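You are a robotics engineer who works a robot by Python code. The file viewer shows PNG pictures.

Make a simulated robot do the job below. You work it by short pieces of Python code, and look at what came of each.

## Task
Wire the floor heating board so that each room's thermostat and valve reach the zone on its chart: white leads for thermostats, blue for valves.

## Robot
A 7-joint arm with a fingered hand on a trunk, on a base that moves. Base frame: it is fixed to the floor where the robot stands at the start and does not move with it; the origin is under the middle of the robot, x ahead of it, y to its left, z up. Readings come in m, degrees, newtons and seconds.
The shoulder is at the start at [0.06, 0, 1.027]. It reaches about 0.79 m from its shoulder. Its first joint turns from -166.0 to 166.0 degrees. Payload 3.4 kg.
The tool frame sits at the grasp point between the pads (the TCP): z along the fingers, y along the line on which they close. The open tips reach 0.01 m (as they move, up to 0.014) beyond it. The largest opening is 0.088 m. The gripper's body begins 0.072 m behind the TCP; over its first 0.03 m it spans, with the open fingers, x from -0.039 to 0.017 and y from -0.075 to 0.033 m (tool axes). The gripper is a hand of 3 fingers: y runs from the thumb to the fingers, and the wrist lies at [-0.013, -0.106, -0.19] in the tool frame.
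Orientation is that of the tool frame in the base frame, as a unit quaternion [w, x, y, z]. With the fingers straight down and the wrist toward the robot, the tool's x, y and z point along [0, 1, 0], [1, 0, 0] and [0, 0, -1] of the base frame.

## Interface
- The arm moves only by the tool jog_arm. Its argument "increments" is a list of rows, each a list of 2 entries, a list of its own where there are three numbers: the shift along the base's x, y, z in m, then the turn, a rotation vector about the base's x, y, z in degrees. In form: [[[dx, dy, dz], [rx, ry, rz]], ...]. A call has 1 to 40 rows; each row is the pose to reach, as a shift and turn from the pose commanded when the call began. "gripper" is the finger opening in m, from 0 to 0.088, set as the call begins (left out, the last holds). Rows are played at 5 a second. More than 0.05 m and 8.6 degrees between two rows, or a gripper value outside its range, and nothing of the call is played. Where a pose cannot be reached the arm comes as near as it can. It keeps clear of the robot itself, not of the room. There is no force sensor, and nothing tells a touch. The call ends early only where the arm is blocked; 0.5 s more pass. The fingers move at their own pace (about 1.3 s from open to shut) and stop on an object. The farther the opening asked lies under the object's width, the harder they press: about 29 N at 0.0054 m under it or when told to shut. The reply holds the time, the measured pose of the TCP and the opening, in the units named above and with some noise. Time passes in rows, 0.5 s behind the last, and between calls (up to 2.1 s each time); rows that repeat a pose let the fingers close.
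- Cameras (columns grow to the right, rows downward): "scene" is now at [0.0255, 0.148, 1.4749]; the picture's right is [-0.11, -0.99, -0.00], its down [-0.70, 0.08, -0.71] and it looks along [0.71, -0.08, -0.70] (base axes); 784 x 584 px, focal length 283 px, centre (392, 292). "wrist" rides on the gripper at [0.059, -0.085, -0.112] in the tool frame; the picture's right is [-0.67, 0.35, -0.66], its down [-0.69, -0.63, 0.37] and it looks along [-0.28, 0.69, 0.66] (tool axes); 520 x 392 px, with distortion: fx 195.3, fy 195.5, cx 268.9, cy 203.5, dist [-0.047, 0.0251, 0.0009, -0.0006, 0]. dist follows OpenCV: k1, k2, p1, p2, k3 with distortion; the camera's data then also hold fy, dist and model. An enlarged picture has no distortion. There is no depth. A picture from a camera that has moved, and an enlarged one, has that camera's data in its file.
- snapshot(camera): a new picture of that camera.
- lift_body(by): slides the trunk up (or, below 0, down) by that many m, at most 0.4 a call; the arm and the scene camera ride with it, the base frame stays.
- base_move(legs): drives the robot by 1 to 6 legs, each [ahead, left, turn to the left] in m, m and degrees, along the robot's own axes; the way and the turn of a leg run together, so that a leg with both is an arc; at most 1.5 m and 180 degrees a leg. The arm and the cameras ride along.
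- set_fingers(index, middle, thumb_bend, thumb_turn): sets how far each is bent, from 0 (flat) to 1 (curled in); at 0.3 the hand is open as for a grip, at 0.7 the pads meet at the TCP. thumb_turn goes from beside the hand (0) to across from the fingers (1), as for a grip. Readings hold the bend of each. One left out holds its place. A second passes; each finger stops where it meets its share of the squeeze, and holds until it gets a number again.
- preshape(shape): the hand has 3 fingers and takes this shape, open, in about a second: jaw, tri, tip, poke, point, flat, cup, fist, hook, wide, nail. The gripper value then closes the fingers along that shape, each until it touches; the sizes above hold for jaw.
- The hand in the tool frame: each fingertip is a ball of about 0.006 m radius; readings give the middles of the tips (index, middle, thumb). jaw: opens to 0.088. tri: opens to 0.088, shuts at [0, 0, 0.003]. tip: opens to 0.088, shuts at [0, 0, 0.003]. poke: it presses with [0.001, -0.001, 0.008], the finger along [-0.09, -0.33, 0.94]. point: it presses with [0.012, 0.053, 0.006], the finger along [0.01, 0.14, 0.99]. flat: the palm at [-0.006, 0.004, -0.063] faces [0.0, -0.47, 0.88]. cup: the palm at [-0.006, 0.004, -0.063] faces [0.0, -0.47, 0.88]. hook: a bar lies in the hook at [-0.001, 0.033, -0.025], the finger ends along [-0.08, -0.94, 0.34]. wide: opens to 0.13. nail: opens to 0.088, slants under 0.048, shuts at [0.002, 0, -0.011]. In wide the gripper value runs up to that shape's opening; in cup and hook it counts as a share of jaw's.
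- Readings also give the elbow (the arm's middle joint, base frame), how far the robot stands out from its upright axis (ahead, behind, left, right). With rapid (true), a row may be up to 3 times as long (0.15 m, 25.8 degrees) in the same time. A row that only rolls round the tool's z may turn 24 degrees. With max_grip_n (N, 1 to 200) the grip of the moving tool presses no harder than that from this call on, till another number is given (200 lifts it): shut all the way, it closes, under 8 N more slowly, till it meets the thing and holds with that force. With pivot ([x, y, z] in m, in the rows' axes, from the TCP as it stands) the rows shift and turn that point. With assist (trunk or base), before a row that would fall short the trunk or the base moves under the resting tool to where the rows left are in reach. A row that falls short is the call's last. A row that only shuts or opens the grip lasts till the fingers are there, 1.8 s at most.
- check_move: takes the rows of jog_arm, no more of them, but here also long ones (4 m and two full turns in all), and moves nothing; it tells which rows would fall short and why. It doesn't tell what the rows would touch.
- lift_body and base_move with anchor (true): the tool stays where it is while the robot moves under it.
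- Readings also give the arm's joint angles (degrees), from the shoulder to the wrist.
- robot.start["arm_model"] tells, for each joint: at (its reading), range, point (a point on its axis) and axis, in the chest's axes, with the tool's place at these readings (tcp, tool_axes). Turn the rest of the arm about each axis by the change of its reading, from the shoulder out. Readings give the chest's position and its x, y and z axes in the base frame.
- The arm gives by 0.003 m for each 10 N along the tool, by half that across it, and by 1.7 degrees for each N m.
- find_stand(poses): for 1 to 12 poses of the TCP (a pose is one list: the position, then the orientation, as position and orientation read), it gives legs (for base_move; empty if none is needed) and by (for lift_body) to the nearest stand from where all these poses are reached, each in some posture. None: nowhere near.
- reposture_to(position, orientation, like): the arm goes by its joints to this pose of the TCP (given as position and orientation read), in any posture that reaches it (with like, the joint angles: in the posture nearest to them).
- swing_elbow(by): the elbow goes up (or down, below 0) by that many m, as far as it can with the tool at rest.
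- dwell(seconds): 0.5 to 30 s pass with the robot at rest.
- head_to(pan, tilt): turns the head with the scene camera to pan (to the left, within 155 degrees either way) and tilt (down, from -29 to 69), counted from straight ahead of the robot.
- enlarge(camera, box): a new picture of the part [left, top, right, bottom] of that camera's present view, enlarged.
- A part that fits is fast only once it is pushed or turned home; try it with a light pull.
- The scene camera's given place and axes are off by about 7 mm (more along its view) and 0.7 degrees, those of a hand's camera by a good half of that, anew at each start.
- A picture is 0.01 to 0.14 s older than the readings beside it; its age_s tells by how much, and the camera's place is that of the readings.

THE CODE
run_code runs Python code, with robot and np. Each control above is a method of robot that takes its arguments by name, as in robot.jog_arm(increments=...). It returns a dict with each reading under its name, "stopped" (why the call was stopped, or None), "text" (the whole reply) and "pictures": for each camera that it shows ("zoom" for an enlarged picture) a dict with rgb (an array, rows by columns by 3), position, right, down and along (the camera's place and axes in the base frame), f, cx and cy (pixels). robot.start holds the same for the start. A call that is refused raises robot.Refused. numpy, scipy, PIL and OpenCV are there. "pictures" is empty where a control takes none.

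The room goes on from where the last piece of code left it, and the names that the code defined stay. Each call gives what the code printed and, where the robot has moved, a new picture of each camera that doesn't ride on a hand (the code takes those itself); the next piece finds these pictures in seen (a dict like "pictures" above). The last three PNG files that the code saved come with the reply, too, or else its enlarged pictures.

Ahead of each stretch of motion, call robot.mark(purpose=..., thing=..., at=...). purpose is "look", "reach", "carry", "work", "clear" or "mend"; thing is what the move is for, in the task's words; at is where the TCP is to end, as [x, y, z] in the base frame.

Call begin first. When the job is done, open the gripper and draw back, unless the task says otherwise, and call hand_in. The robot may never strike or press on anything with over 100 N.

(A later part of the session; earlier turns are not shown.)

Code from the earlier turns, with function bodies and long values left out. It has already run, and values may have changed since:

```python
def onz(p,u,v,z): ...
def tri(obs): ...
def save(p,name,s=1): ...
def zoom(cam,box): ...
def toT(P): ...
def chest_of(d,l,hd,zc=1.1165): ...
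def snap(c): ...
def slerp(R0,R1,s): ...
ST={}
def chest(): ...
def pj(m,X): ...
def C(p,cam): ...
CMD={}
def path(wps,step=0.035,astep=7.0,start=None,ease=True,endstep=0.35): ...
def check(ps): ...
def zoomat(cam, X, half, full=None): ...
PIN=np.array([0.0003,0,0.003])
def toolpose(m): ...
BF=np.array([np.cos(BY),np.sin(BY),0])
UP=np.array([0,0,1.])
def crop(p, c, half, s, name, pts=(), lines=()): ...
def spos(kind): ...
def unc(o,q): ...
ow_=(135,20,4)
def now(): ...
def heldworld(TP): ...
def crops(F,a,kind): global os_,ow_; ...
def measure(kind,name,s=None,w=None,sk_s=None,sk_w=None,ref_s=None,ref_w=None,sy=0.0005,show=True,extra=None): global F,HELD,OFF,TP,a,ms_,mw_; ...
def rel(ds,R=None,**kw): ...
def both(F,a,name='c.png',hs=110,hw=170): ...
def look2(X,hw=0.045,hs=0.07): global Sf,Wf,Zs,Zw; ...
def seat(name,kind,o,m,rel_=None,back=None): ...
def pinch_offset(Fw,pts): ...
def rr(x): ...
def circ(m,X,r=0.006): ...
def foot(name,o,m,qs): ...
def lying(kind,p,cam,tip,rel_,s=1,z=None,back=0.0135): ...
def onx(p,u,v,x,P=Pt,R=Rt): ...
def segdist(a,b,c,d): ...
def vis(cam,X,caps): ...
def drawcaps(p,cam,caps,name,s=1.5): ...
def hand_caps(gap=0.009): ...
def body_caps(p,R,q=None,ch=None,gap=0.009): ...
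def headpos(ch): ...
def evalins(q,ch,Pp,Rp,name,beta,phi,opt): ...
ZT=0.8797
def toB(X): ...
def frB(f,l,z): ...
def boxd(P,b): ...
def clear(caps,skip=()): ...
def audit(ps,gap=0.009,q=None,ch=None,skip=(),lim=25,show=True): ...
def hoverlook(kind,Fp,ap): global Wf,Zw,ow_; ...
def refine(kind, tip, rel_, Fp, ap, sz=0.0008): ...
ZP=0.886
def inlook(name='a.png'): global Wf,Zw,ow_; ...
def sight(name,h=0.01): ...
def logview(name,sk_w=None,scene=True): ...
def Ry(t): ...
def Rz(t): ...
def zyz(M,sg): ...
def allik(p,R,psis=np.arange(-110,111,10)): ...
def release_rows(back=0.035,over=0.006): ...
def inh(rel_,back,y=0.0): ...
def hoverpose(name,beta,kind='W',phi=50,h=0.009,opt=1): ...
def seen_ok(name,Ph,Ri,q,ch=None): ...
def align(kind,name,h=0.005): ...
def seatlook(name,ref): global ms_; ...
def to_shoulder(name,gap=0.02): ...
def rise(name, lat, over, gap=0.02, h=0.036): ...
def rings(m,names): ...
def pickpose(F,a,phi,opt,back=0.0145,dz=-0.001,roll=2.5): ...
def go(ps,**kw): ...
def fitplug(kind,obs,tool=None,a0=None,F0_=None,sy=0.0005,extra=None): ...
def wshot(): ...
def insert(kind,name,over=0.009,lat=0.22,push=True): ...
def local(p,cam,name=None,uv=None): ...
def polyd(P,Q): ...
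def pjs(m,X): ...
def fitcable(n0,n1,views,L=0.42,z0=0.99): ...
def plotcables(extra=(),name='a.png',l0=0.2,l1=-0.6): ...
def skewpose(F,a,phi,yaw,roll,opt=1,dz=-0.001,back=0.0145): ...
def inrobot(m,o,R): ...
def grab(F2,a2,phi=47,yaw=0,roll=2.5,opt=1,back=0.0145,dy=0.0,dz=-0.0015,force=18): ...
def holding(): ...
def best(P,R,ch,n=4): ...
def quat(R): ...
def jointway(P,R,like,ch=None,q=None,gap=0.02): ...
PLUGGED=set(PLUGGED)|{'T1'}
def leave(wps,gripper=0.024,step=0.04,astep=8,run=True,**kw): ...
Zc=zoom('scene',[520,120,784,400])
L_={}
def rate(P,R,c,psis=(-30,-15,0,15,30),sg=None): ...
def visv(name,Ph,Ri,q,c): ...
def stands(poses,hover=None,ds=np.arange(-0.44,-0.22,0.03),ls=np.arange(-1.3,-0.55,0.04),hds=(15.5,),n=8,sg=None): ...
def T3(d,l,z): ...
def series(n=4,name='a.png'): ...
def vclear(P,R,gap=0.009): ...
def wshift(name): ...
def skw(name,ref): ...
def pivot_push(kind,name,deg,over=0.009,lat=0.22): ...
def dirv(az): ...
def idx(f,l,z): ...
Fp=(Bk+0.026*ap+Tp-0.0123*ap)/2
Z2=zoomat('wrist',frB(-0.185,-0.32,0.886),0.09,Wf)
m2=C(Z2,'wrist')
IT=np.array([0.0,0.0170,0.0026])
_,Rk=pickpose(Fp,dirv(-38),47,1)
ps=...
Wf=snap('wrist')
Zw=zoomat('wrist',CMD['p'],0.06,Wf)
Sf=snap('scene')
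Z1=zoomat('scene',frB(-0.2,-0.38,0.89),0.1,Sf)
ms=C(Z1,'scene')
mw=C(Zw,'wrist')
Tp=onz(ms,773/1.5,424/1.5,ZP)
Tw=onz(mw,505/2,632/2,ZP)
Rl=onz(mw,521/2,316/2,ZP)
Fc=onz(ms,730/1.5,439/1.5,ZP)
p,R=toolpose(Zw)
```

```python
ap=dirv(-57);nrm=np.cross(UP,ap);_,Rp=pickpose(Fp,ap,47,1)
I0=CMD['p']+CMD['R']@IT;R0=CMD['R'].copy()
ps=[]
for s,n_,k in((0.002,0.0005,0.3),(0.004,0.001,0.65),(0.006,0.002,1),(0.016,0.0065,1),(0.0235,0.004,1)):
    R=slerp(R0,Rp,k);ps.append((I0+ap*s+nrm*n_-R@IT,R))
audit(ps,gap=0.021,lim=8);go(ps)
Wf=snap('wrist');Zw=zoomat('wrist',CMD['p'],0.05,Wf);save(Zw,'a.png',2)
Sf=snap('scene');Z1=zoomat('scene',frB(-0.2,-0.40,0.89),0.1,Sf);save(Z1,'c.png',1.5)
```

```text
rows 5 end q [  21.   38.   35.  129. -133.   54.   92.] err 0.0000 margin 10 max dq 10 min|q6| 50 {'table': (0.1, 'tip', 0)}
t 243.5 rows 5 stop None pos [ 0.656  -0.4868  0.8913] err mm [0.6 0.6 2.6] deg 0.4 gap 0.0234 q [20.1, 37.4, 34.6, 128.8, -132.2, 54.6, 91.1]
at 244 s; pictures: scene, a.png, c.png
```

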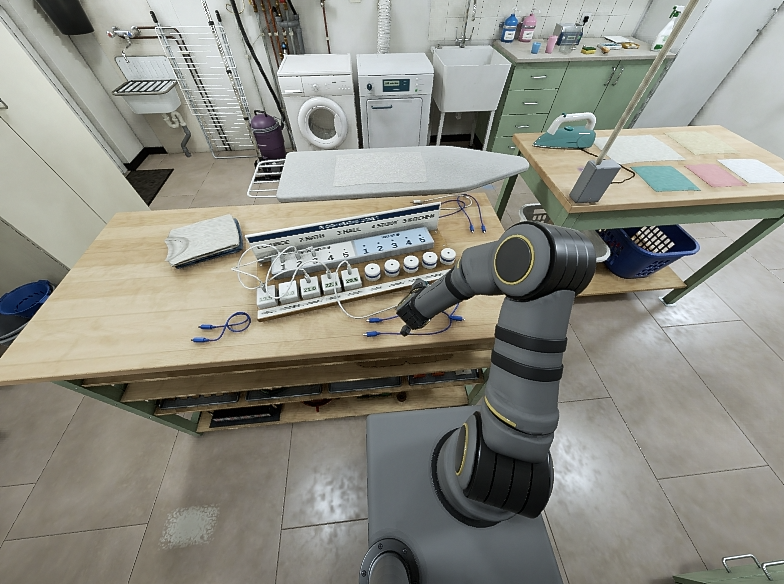

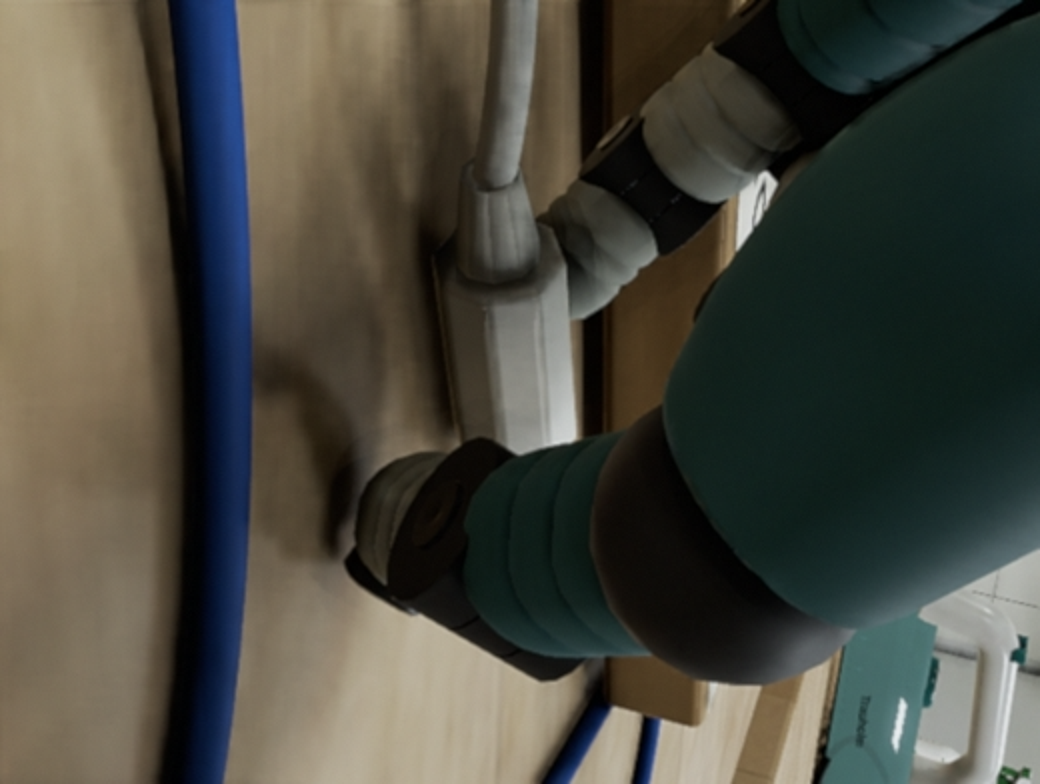

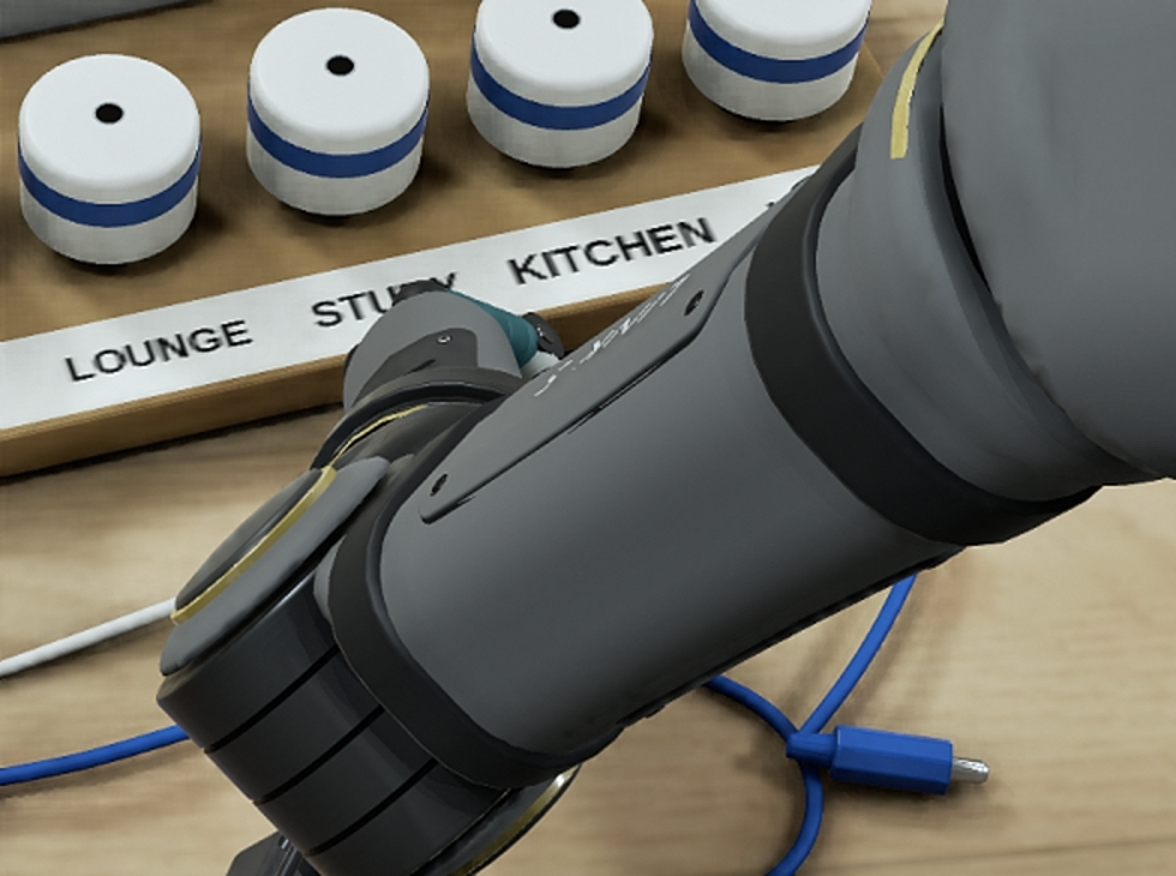

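```python
mw=C(Zw,'wrist');p,R=toolpose(Zw)
Rl=onz(mw,494/2,172/2,ZP);Bk=onz(mw,499/2,254/2,ZP);Md=onz(mw,519/2,440/2,ZP)
d=Md-Bk;print('az',np.degrees(np.arctan2(d[1],d[0])),np.linalg.norm(Bk-Rl))
G=p+R@PIN;print('pinch z',G[2],'ahead of back',(G-Bk)@ap,'lateral',(G-Bk)@nrm,'index',(p+R@np.array(ST['fingertips'][0])-Bk)@np.c_[ap,nrm,UP],'thumb',(p+R@np.array(ST['fingertips'][2])-Bk)@np.c_[ap,nrm,UP])
print('width px',0.0125*mw['f']/((Bk-mw['position'])@mw['along'])*2)
```

```text
az -57.8519409065049 0.009581674201079741
pinch z 0.8869806871849445 ahead of back 0.012845320949030258 lateral -0.004263217009374389 index [0.0132 0.013  0.0026] thumb [ 0.0121 -0.0233 -0.0001]
width px 133.49378041928927
at 244 s; pictures: none, as the robot has not moved
```

```python
dd=-0.001*ap+0.002*nrm-UP*0.0022
r=rel([dd]*4,gripper=0.0,max_grip_n=17);print(r['fingertips']);inlook();print(holding())
```

```text
t 245.4 rows 4 stop None pos [ 0.6584 -0.4855  0.8895] err mm [1.9 0.  3. ] deg 0.8 gap 0.006 q [19.9, 38.1, 34.3, 128.3, -133.1, 55.2, 91.7]
[[0.0016, 0.01, 0.004], [-0.0071, -0.0039, -0.044], [-0.0029, -0.0091, 0.0019]]
tips apart 0.0191 [0.0016 0.01   0.004 ] [-0.0029 -0.0091  0.0019]
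True
at 245 s; pictures: scene, a.png
```

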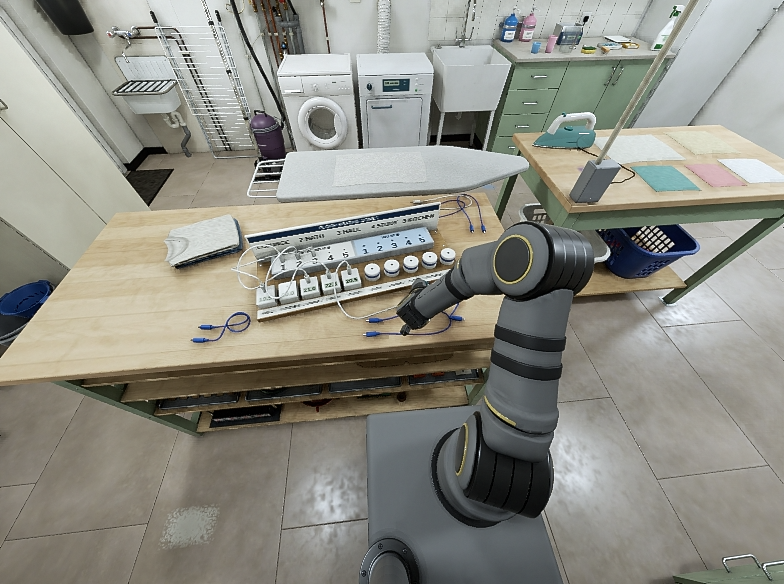

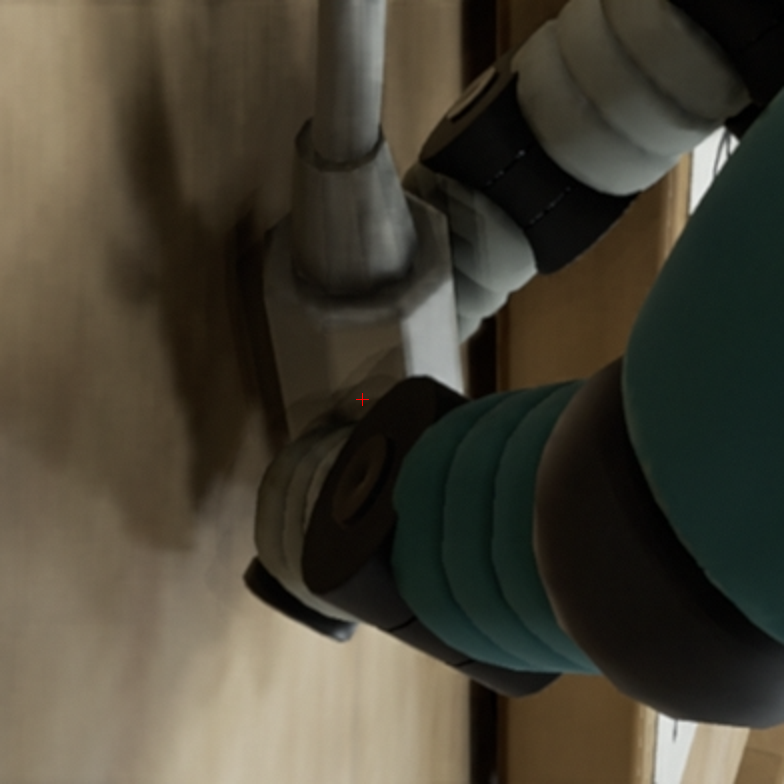

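```python
inh((341,140),(356,268))
p0,R0=CMD['p'].copy(),CMD['R'].copy()
for beta in(62,72):
    Ph,Ri=hoverpose('ZT4',beta,'W',48)
    wps=[(p0+UP*0.022,R0),(frB(-0.185,-0.36,0.99),slerp(R0,Ri,0.25)),(frB(-0.10,-0.25,1.07),slerp(R0,Ri,0.7)),(Ph+UP*0.07-0.015*BF,Ri),(Ph+UP*0.03,Ri),(Ph,Ri)]
    ps=path(wps,step=0.035,astep=8);Q=audit(ps);seen_ok('ZT4',Ph,Ri,Q[-1]);print(check(ps));print(np.round(Q[::3]))
```

```text
len 0.0112 phi 46.8 off -0.0007 behind back 0.0131
rows 17 end q [-22.  49.  -1.  80. -45.  -9. 103.] err 0.0000 margin 17 max dq 15 min|q6| 2 {'board': (24.6, 'finger', 0), 'sign': (20.6, 'finger', 15), 'table': (17.1, 'tip', 0)}
vis [(np.float64(12.7), 'finger'), (np.float64(5.7), 'finger'), (np.float64(-4.2), 'cam')]
every row is in reach
fingertips at the last pose, as now bent (base frame): [[0.742, -0.157, 0.967], [0.728, -0.199, 0.992], [0.723, -0.162, 0.964]]
[[  21.   34.   35.  130. -130.   52.   90.]
 [  28.   16.   42.  125. -102.   28.   82.]
 [  34.   15.   50.  113.  -62.   21.   62.]
 [  27.   25.   50.  101.  -53.   19.   72.]
 [   2.   35.   31.   88.  -60.   10.   98.]
 [ -20.   47.    2.   80.  -50.   -6.  106.]]
rows 17 end q [  7.  58.  39.  75. -42.   2.  65.] err 0.0000 margin 17 max dq 18 min|q6| 2 {'board': (24.4, 'finger', 0), 'sign': (15.3, 'finger', 15), 'table': (16.8, 'tip', 0)}
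vis [(np.float64(13.4), 'finger'), (np.float64(6.6), 'finger'), (np.float64(6.4), 'cam')]
every row is in reach
fingertips at the last pose, as now bent (base frame): [[0.742, -0.156, 0.967], [0.735, -0.199, 0.992], [0.724, -0.163, 0.964]]
[[  21.   34.   35.  130. -130.   52.   90.]
 [  28.   16.   42.  124.  -98.   25.   77.]
 [  39.   18.   55.  111.  -51.   21.   46.]
 [  33.   31.   57.   97.  -41.   21.   50.]
 [  14.   43.   47.   84.  -42.   13.   64.]
 [   8.   57.   41.   75.  -42.    4.   65.]]
at 245 s; pictures: scene
```

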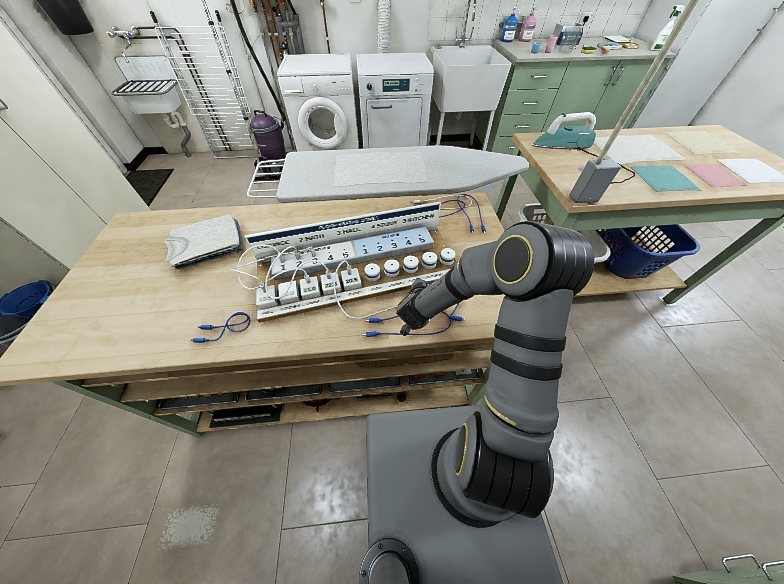

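```python
Ph,Ri=hoverpose('ZT4',73,'W',48)
robot.mark(purpose='carry',thing='white STUDY lead to zone 4 thermostat socket',at=Ph.tolist())
wps=[(p0+UP*0.022,R0),(frB(-0.185,-0.36,0.99),slerp(R0,Ri,0.25)),(frB(-0.10,-0.25,1.07),slerp(R0,Ri,0.7)),(Ph+UP*0.07-0.015*BF,Ri),(Ph+UP*0.03,Ri),(Ph,Ri)]
ps=path(wps,step=0.03,astep=7);audit(ps);go(ps);print(holding());sight('ZT4')
```

```text
rows 19 end q [  8.  60.  42.  74. -41.   3.  61.] err 0.0000 margin 17 max dq 17 min|q6| 3 {'board': (23.3, 'finger', 0), 'sign': (14.8, 'finger', 17), 'table': (14.5, 'tip', 0)}
t 249.8 rows 19 stop None pos [ 0.7323 -0.1614  0.9674] err mm [ 0.1  0.1 -1.8] deg 0.2 gap 0.0064 q [8.4, 60.2, 41.8, 74.2, -41.1, 3.4, 61.0]
tips apart 0.0211 [0.001  0.0094 0.003 ] [-0.0001 -0.0117  0.0032]
True
at 250 s; pictures: scene, a.png, b.png, c.png
```

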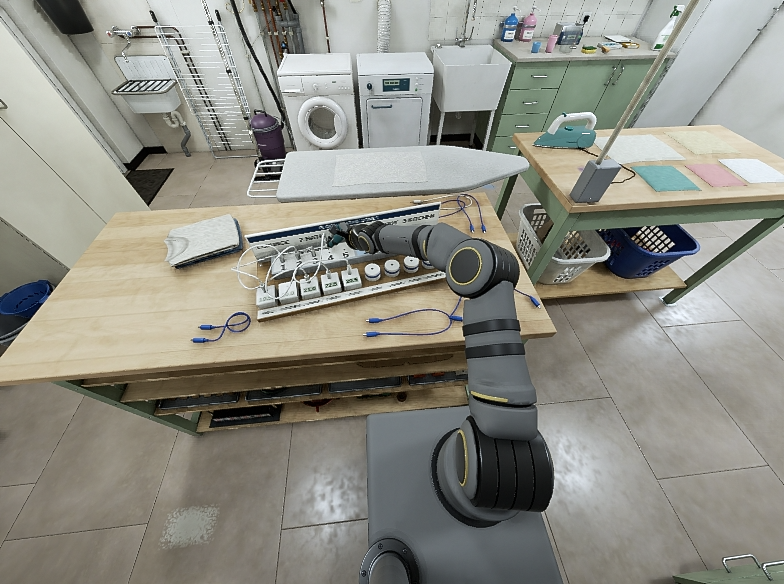

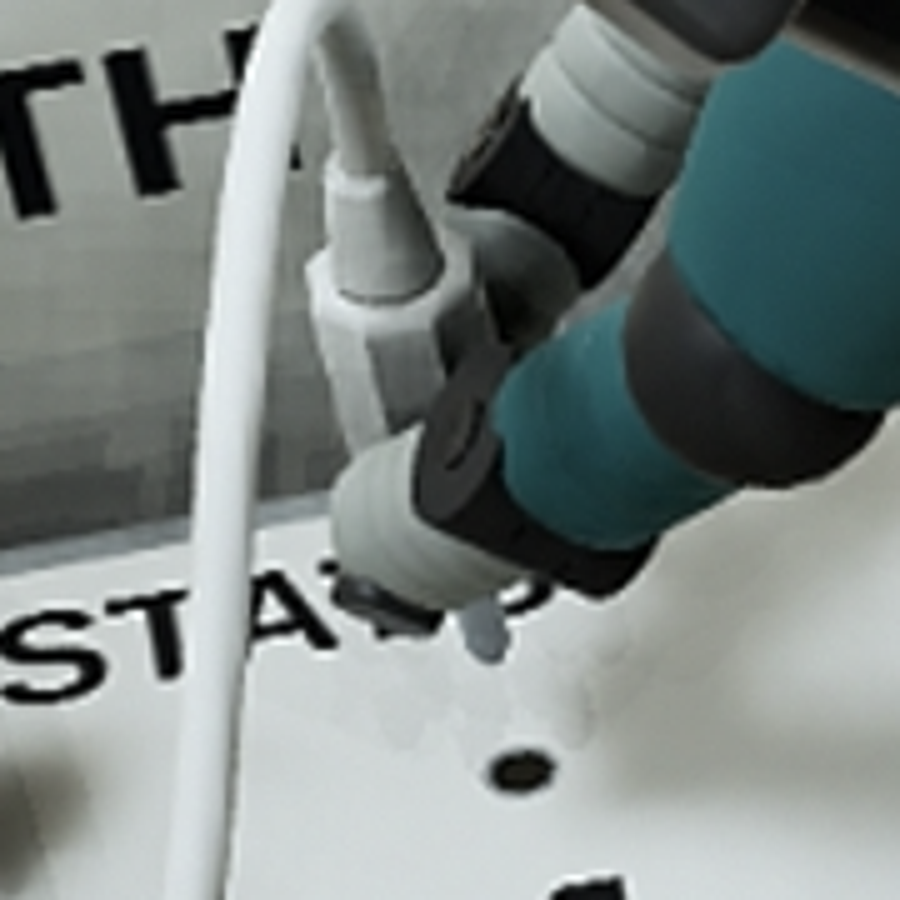

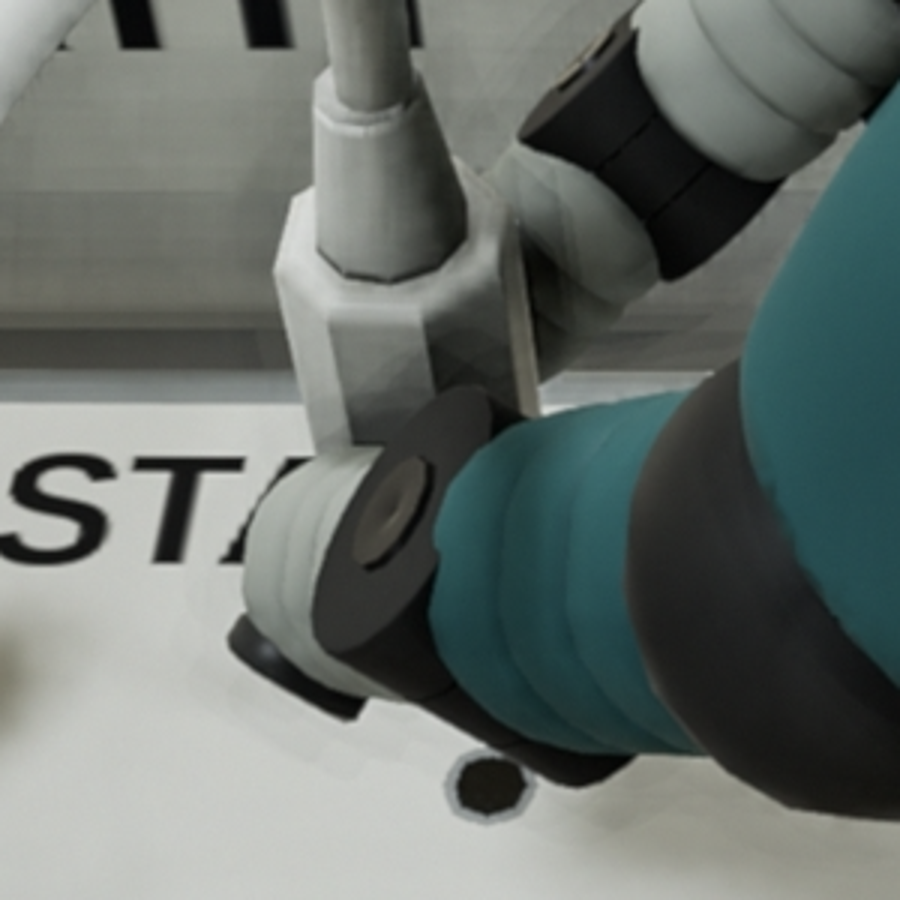

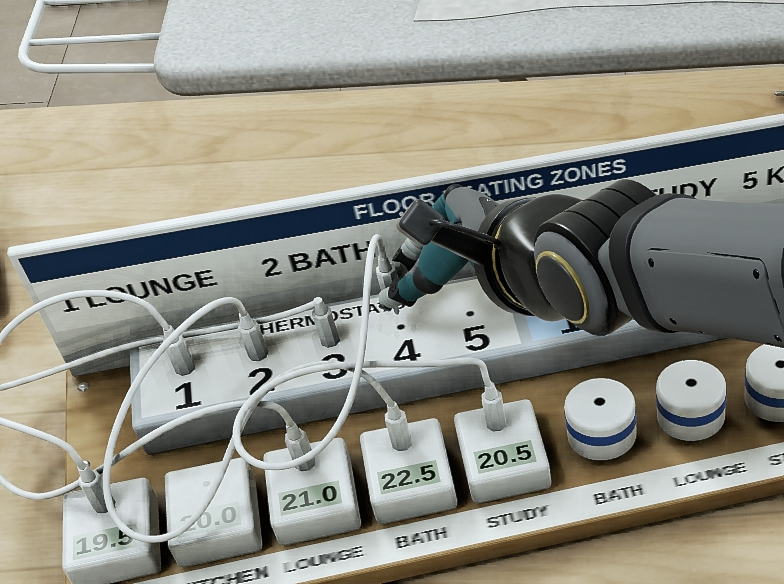

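```python
measure('W','ZT4',s=dict(tip=(485,640),rel=(364,171),back=(389,268)),w=dict(rel=(370,99),back=(394,232)),sk_w=(490,787),sk_s=(521,771),sy=0.0012)
```

```text
scene socket shift mm [-0.4234 -0.1503]
wrist socket shift mm [-0.7094  0.163 ]
res [-0.  -0.   0.3 -0.7  0.5  0.4 -0.3 -0.1 -0.2  0.4  0.9  0.2  0.3] sd mm [0.76 0.44 0.8 ]
axis in tool [-0.7401  0.0403  0.6713] phi 47.8 pinch behind face 0.0120 outward 0.0010
pin end - socket mm [ 1.3172  1.0614 10.6161] axis [ 0.0378  0.0067 -0.9993]
at 250 s; pictures: c.png
```

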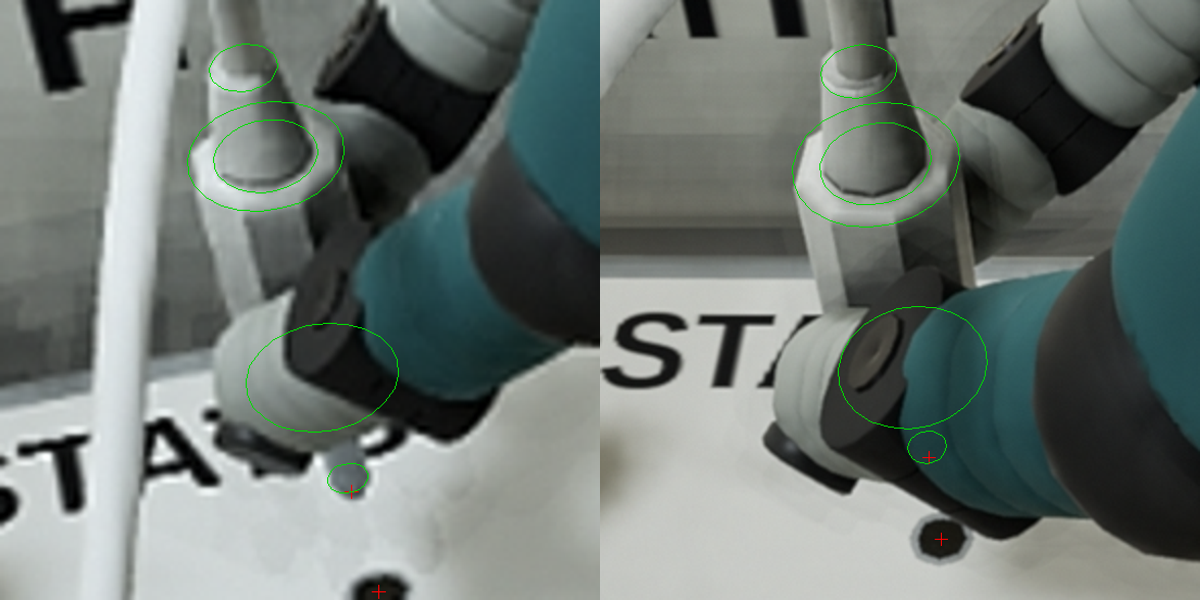

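```python
robot.mark(purpose='work',thing='white plug into zone 4 thermostat socket',at=(CMD['p']-UP*0.025).tolist())
ok=insert('W','ZT4');print(ok);seatlook('ZT4','ZT5')
```

```text
t 251.4 rows 5 stop None pos [ 0.7313 -0.1622  0.952 ] err mm [ 0.4  0.4 -0.6] deg 0.2 gap 0.0062 q [7.7, 61.5, 40.1, 74.4, -40.9, 1.3, 60.9]
entered: moved [ -1.   -0.8 -15.4] asked [ -1.3172  -1.0614 -16.6161]
t 252.8 rows 6 stop None pos [ 0.7319 -0.1599  0.9411] err mm [1.3 0.7 5.5] deg 0.2 gap 0.0047 q [6.7, 63.0, 39.0, 73.5, -40.7, -0.1, 60.7]
pushed: moved [  0.6   2.3 -10.9] asked [ -0.3151   1.9548 -17.    ] [[0.002, 0.0079, 0.0028], [-0.0073, -0.0022, -0.0503], [-0.001, -0.01, 0.0033]]
True
scene socket shift mm [-0.4979 -0.0931]
at 253 s; pictures: scene, b.png, a.png
```

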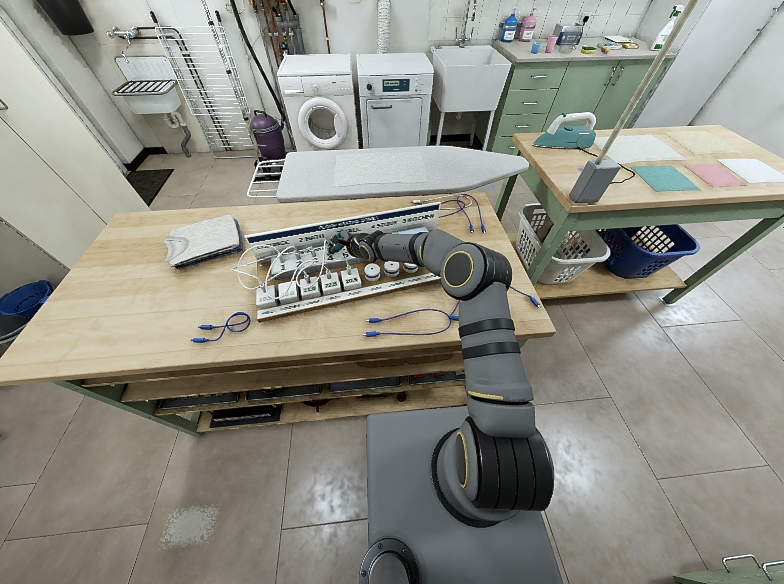

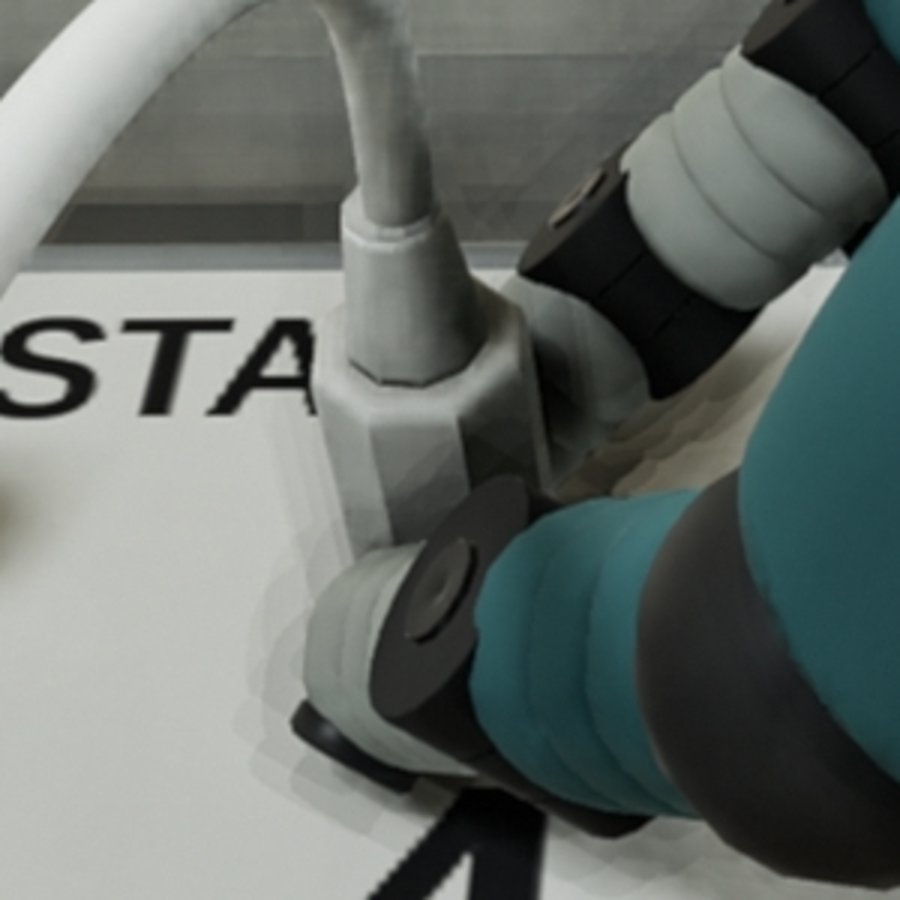

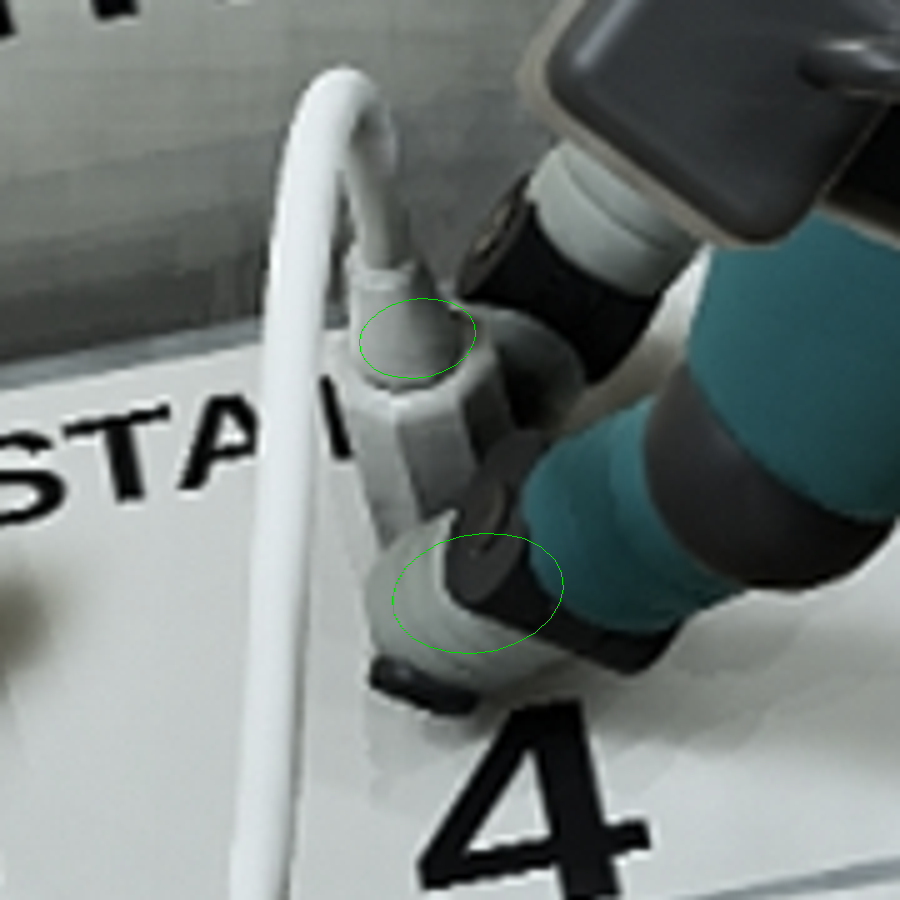

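```python
PLUGGED.add('ZT4')
Zd=zoom('scene',[500,130,720,294]);save(Zd,'a.png',1.6)
Ze=zoom('scene',[430,290,650,454]);save(Ze,'b.png',1.6)
Zf=zoom('scene',[564,420,784,584]);save(Zf,'c.png',1.0)
print(ST['stands out'],ST['robot x, y, heading'],chest()[0])
```

```text
[0.684, 0.26, 0.3, 0.269] [0.1742, -0.6038, 15.3] [ 0.1717 -0.6068  1.107 ]
at 253 s; pictures: a.png, b.png, c.png
```

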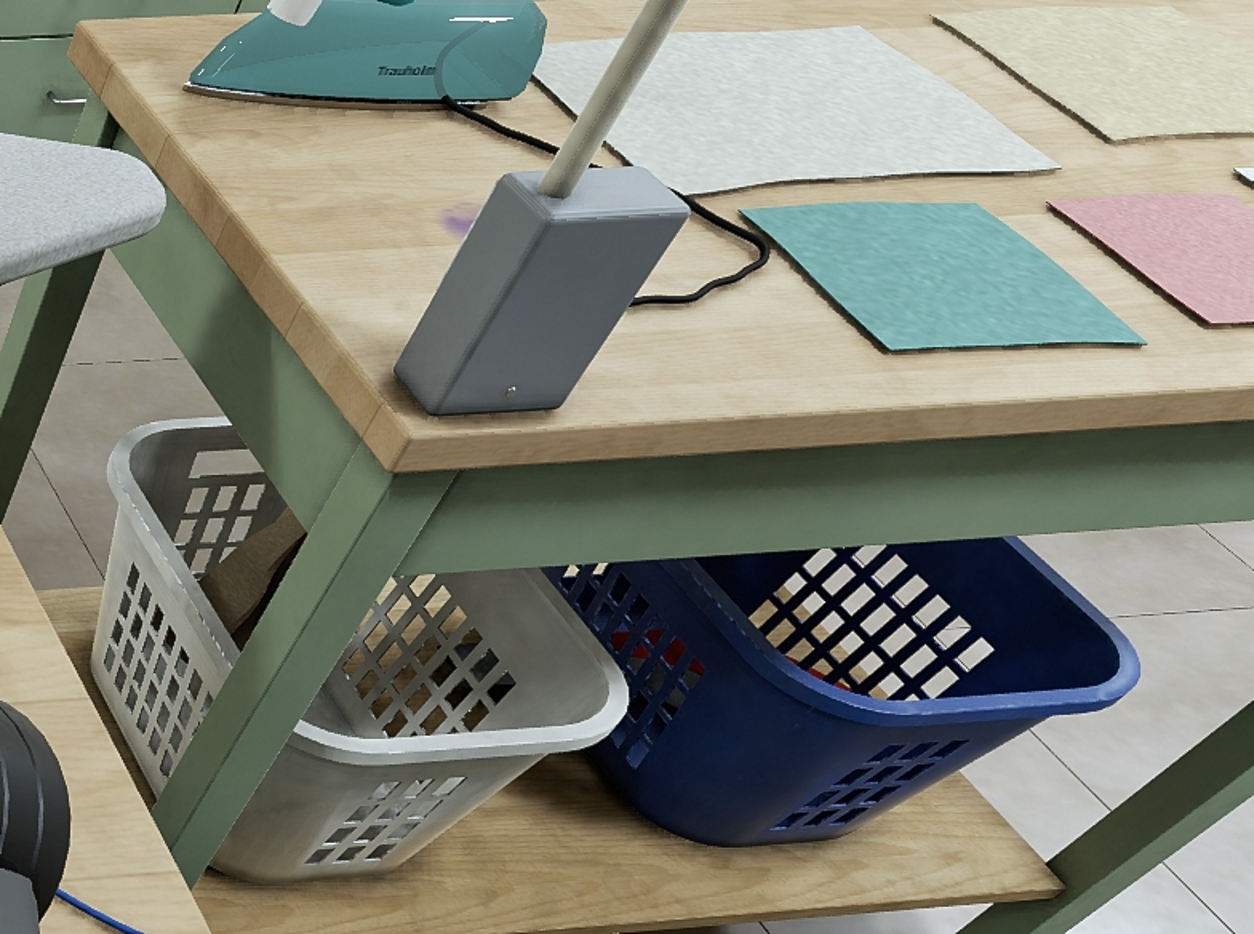

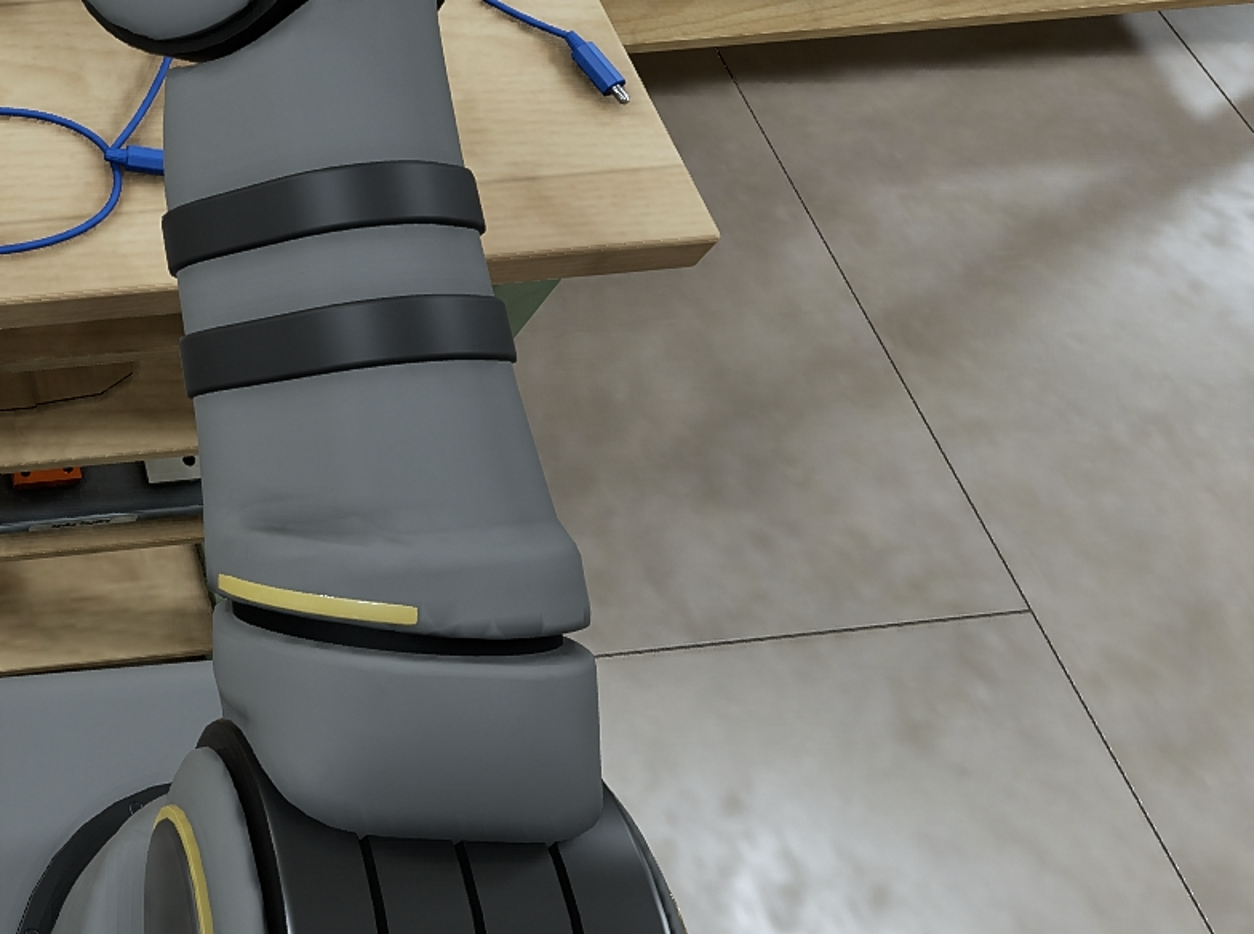

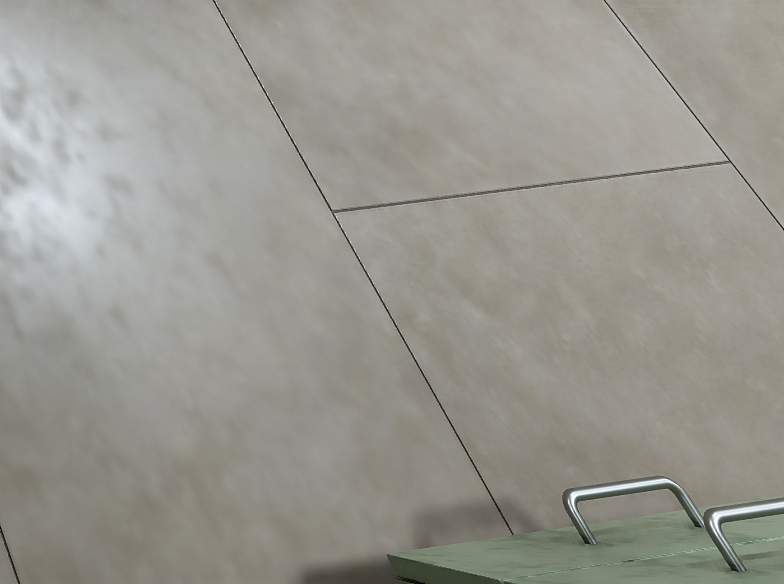

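```python
mc=C(Zc,'scene');md=C(Zd,'scene');me=C(Ze,'scene');mf=C(Zf,'scene')
for nm,u1,u2 in(('t2 corner',(983,289),(412,433)),('t2 back corner',(686,47),(78,20)),('shelf/leg corner',(1222,561),(1064,888)),('box top',(1122,152),(555,193))):
    X,e=tri([(mc,u1[0]/1.6,u1[1]/1.6),(md,u2[0]/1.6,u2[1]/1.6)]);print(nm,toT(X),X[2],np.round(e,4))
for z in(0,0.1): print('cupboard',z,toT(onz(mf,388,556,z)),toT(onz(mf,784,497,z)))
for z in(0.45,0.5): print('basket rim',z,toT(onz(md,440/1.6,760/1.6,z)),toT(onz(md,950/1.6,722/1.6,z)))
ms=C(Sf,'scene')
for z in(0.3,0.35,0.4): print('base corners',z,toT(onz(ms,368,415,z))-toT(chest()[0]),toT(onz(ms,510,406,z))-toT(chest()[0]))
for z in(0.5,0.6,0.7,0.8): print('leg right-back edge',z,toT(onz(me,560/1.6,280/1.6,z)),toT(onz(me,514/1.6,336/1.6,z)))
print('foot',toT(onz(ms,470,403,0)),toT(onz(ms,197,434,0)),toT(onz(ms,667,301,0)))
```

```text
t2 corner [ 0.5754 -1.7585] 0.8469862472333906 [0.0009 0.0009]
t2 back corner [ 1.1973 -1.7346] 0.8625532227344498 [0.0004 0.0004]
shelf/leg corner [ 0.5902 -2.8509] 0.188861614725405 [0.0002 0.0002]
box top [ 0.5815 -1.7648] 1.018097669869081 [0.0008 0.0008]
cupboard 0 [-0.6345 -2.008 ] [-0.632  -2.4836]
cupboard 0.1 [-0.6149 -1.9384] [-0.6125 -2.3831]
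basket rim 0.45 [ 0.608  -2.0122] [ 0.612  -2.5205]
basket rim 0.5 [ 0.5649 -1.9628] [ 0.5687 -2.4479]
base corners 0.3 [0.3427 0.2163] [ 0.3234 -0.383 ]
base corners 0.35 [0.3297 0.2137] [ 0.3112 -0.3614]
base corners 0.4 [0.3168 0.2111] [ 0.299  -0.3399]
leg right-back edge 0.5 [ 0.1723 -1.5505] [ 0.1323 -1.5009]
leg right-back edge 0.6 [ 0.1238 -1.4914] [ 0.0877 -1.4466]
leg right-back edge 0.7 [ 0.0753 -1.4323] [ 0.043  -1.3923]
leg right-back edge 0.8 [ 0.0267 -1.3732] [-0.0017 -1.338 ]
foot [ 0.077  -1.3933] [ 0.0556 -0.0093] [ 0.6082 -2.8906]
at 253 s; pictures: none, as the robot has not moved
```

```python
print(robot.start['stands out'],robot.start['position'],robot.start['elbow'])
Zg=zoom('scene',[300,130,540,309]);save(Zg,'a.png',1.6)
print(robot.start['text'][:1500])
```

```text
[0.285, 0.256, 0.267, 0.397] [0.2215, -0.3369, 1.1824] [-0.0562, -0.1919, 1.162]
time_s: 0.0
position: [0.2215, -0.3369, 1.1824]
orientation: [0.001, 0.708, 0.707, 0.001]
finger_gap: 0.0875
shape: jaw
bend: [0.3, 0.3, 0.3, 0.97]
fingertips: [[0.0051, 0.0494, 0.0019], [-0.0095, 0.0503, 0.0027], [0.0, -0.0494, 0.0]]
joint angles: [-51.7, -62.5, -53.0, 75.5, -45.9, 97.0, -26.5]
elbow: [-0.0562, -0.1919, 1.162]
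trunk travel left (down, up): [-0.5, 0.09]
robot x, y, heading: [0.0012, 0.0037, 0.4]
stands out: [0.285, 0.256, 0.267, 0.397]
chest position: [-0.0002, -0.0, 1.0265]
chest axes: [[1.0, 0.0, 0.001], [0.0, 1.0, 0.0002], [-0.001, -0.0002, 1.0]]
head pan, tilt: [-6.3, 44.5]
at 253 s; pictures: a.png
```

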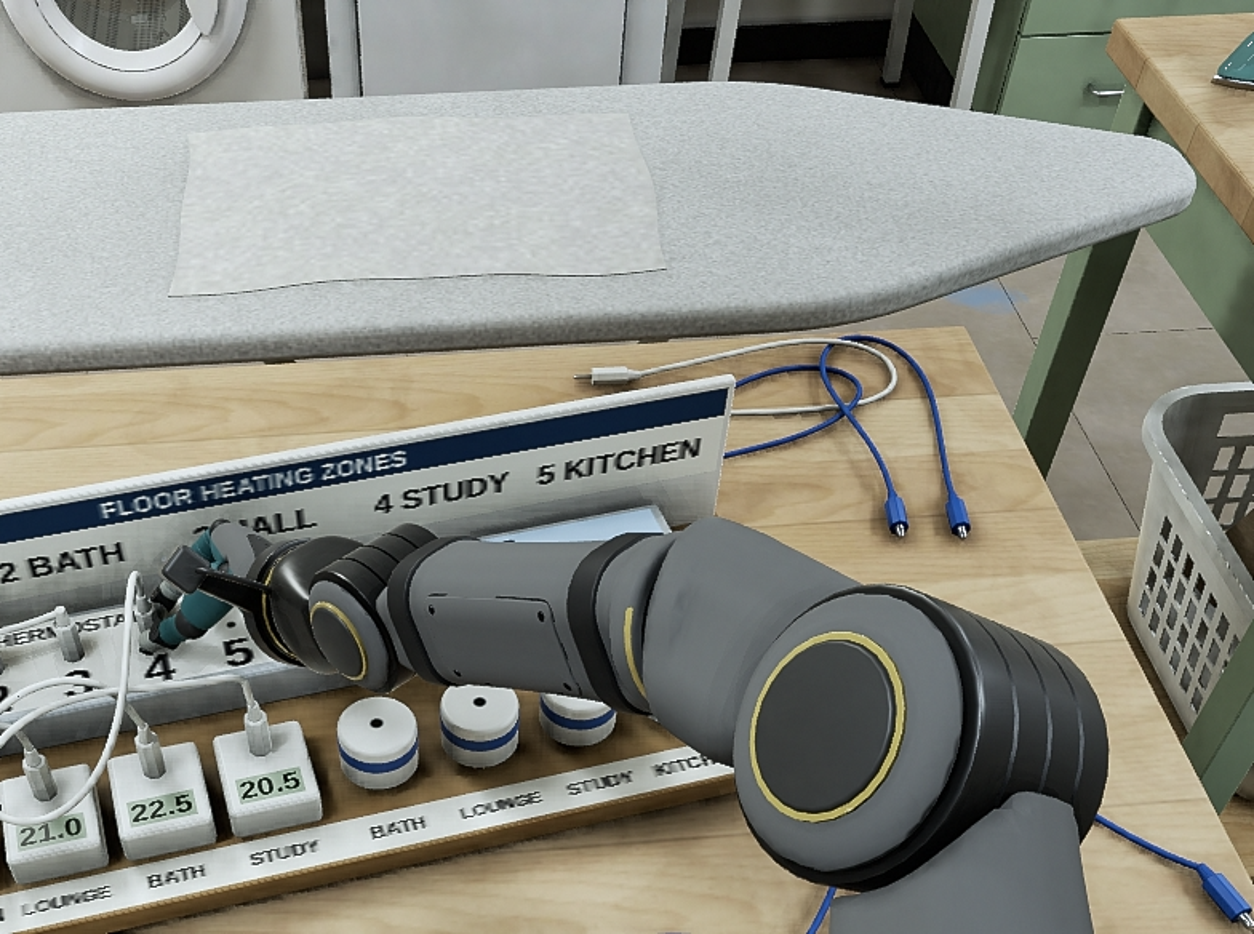

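```python
mg=C(Zg,'scene')
for nm,u1,u2 in(('cloth FL',(174,221),(169,295)),('cloth FR',(483,207),(667,268)),('cloth BL',(139,118),(189,132))):
    X,e=tri([(mc,u1[0]/1.6,u1[1]/1.6),(mg,u2[0]/1.6,u2[1]/1.6)]);print(nm,toT(X),X[2],np.round(e,4))
zi=X[2]
for uv in((200,340),(500,318),(750,303),(850,295),(1000,255),(1190,185)): print('edge',toT(onz(mg,uv[0]/1.6,uv[1]/1.6,zi-0.005)))
print('table back',toT(onz(mg,963/1.6,327/1.6,ZT)))
for st in((0.28,-1.68,105.5),(0.30,-1.66,105.5),(0.28,-1.70,75),(0.15,-1.68,90)):
    c=chest_of(*st,1.1067);print(st)
    for k in('W4near','W4far','B4L','B4R'):
        print('  ',k,[(opt,round(rate(*pickpose(*L_[k][:2],47,opt),c)[0]),None if rate(*pickpose(*L_[k][:2],47,opt),c)[1] is None else np.round(rate(*pickpose(*L_[k][:2],47,opt),c)[1]).astype(int).tolist()) for opt in(1,2)])
```

```text
cloth FL [ 0.7443 -0.791 ] 0.8809047356866015 [0.0001 0.0001]
cloth FR [ 0.7471 -1.1898] 0.8806535885473941 [0.0009 0.0009]
cloth BL [ 0.9992 -0.8002] 0.8828042957883286 [0.0005 0.0005]
edge [ 0.6857 -0.8162]
edge [ 0.6949 -1.049 ]
edge [ 0.6982 -1.2483]
edge [ 0.7023 -1.33  ]
edge [ 0.7488 -1.4672]
edge [ 0.8429 -1.666 ]
table back [ 0.6484 -1.4056]
(0.28, -1.68, 105.5)
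   W4near [(1, 38, [46, 71, 0, 50, -122, -77, 6]), (2, 42, [25, 45, 0, 105, 41, -31, 32])]
   W4far [(1, 18, [49, 87, 0, 20, -124, -87, 17]), (2, 47, [30, 48, 0, 100, 38, -27, 32])]
   B4L [(1, 9, [34, 62, 0, 66, 12, 106, 136]), (2, 29, [54, 39, 0, 118, 77, 58, -98])]
   B4R [(1, 15, [36, 55, 0, 81, 10, 100, 133]), (2, 22, [60, 36, 0, 125, 75, 59, -103])]
(0.3, -1.66, 105.5)
   W4near [(1, 41, [46, 63, 0, 65, -121, -74, 0]), (2, 35, [24, 42, 0, 112, 39, -34, 36])]
   W4far [(1, 36, [49, 71, 0, 50, -123, -79, 5]), (2, 40, [29, 44, 0, 107, 35, -31, 36])]
   B4L [(1, 14, [33, 56, 0, 78, 12, 101, 135]), (2, 22, [55, 36, 0, 125, 79, 58, -103])]
   B4R [(1, 20, [36, 50, 0, 90, 10, 95, 133]), (2, 16, [61, 34, 0, 131, 76, 59, -108])]
(0.28, -1.7, 75)
   W4near [(1, 41, [11, 70, 0, 51, -120, -74, 8]), (2, 46, [-11, 47, 0, 101, 52, -31, 25])]
   W4far [(1, 26, [15, 82, 0, 28, -123, -81, 16]), (2, 50, [-6, 49, 0, 97, 49, -28, 25])]
   B4L [(1, 8, [-1, 64, 0, 63, 16, 107, 140]), (2, 27, [17, 39, 0, 120, 84, 56, -99])]
   B4R [(1, 15, [1, 56, 0, 79, 14, 100, 137]), (2, 20, [22, 35, 0, 127, 83, 57, -104])]
(0.15, -1.68, 90)
   W4near [(1, -99, None), (2, 61, [23, 54, 0, 86, 30, -19, 33])]
   W4far [(1, -99, None), (2, 59, [26, 59, 0, 77, 29, -14, 31])]
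   B4L [(1, -99, None), (2, 53, [61, 54, 18, 91, 49, 59, -79])]
   B4R [(1, -3, [30, 74, 0, 44, 2, 118, 127]), (2, 47, [52, 48, 0, 98, 62, 68, -89])]
at 253 s; pictures: none, as the robot has not moved
```

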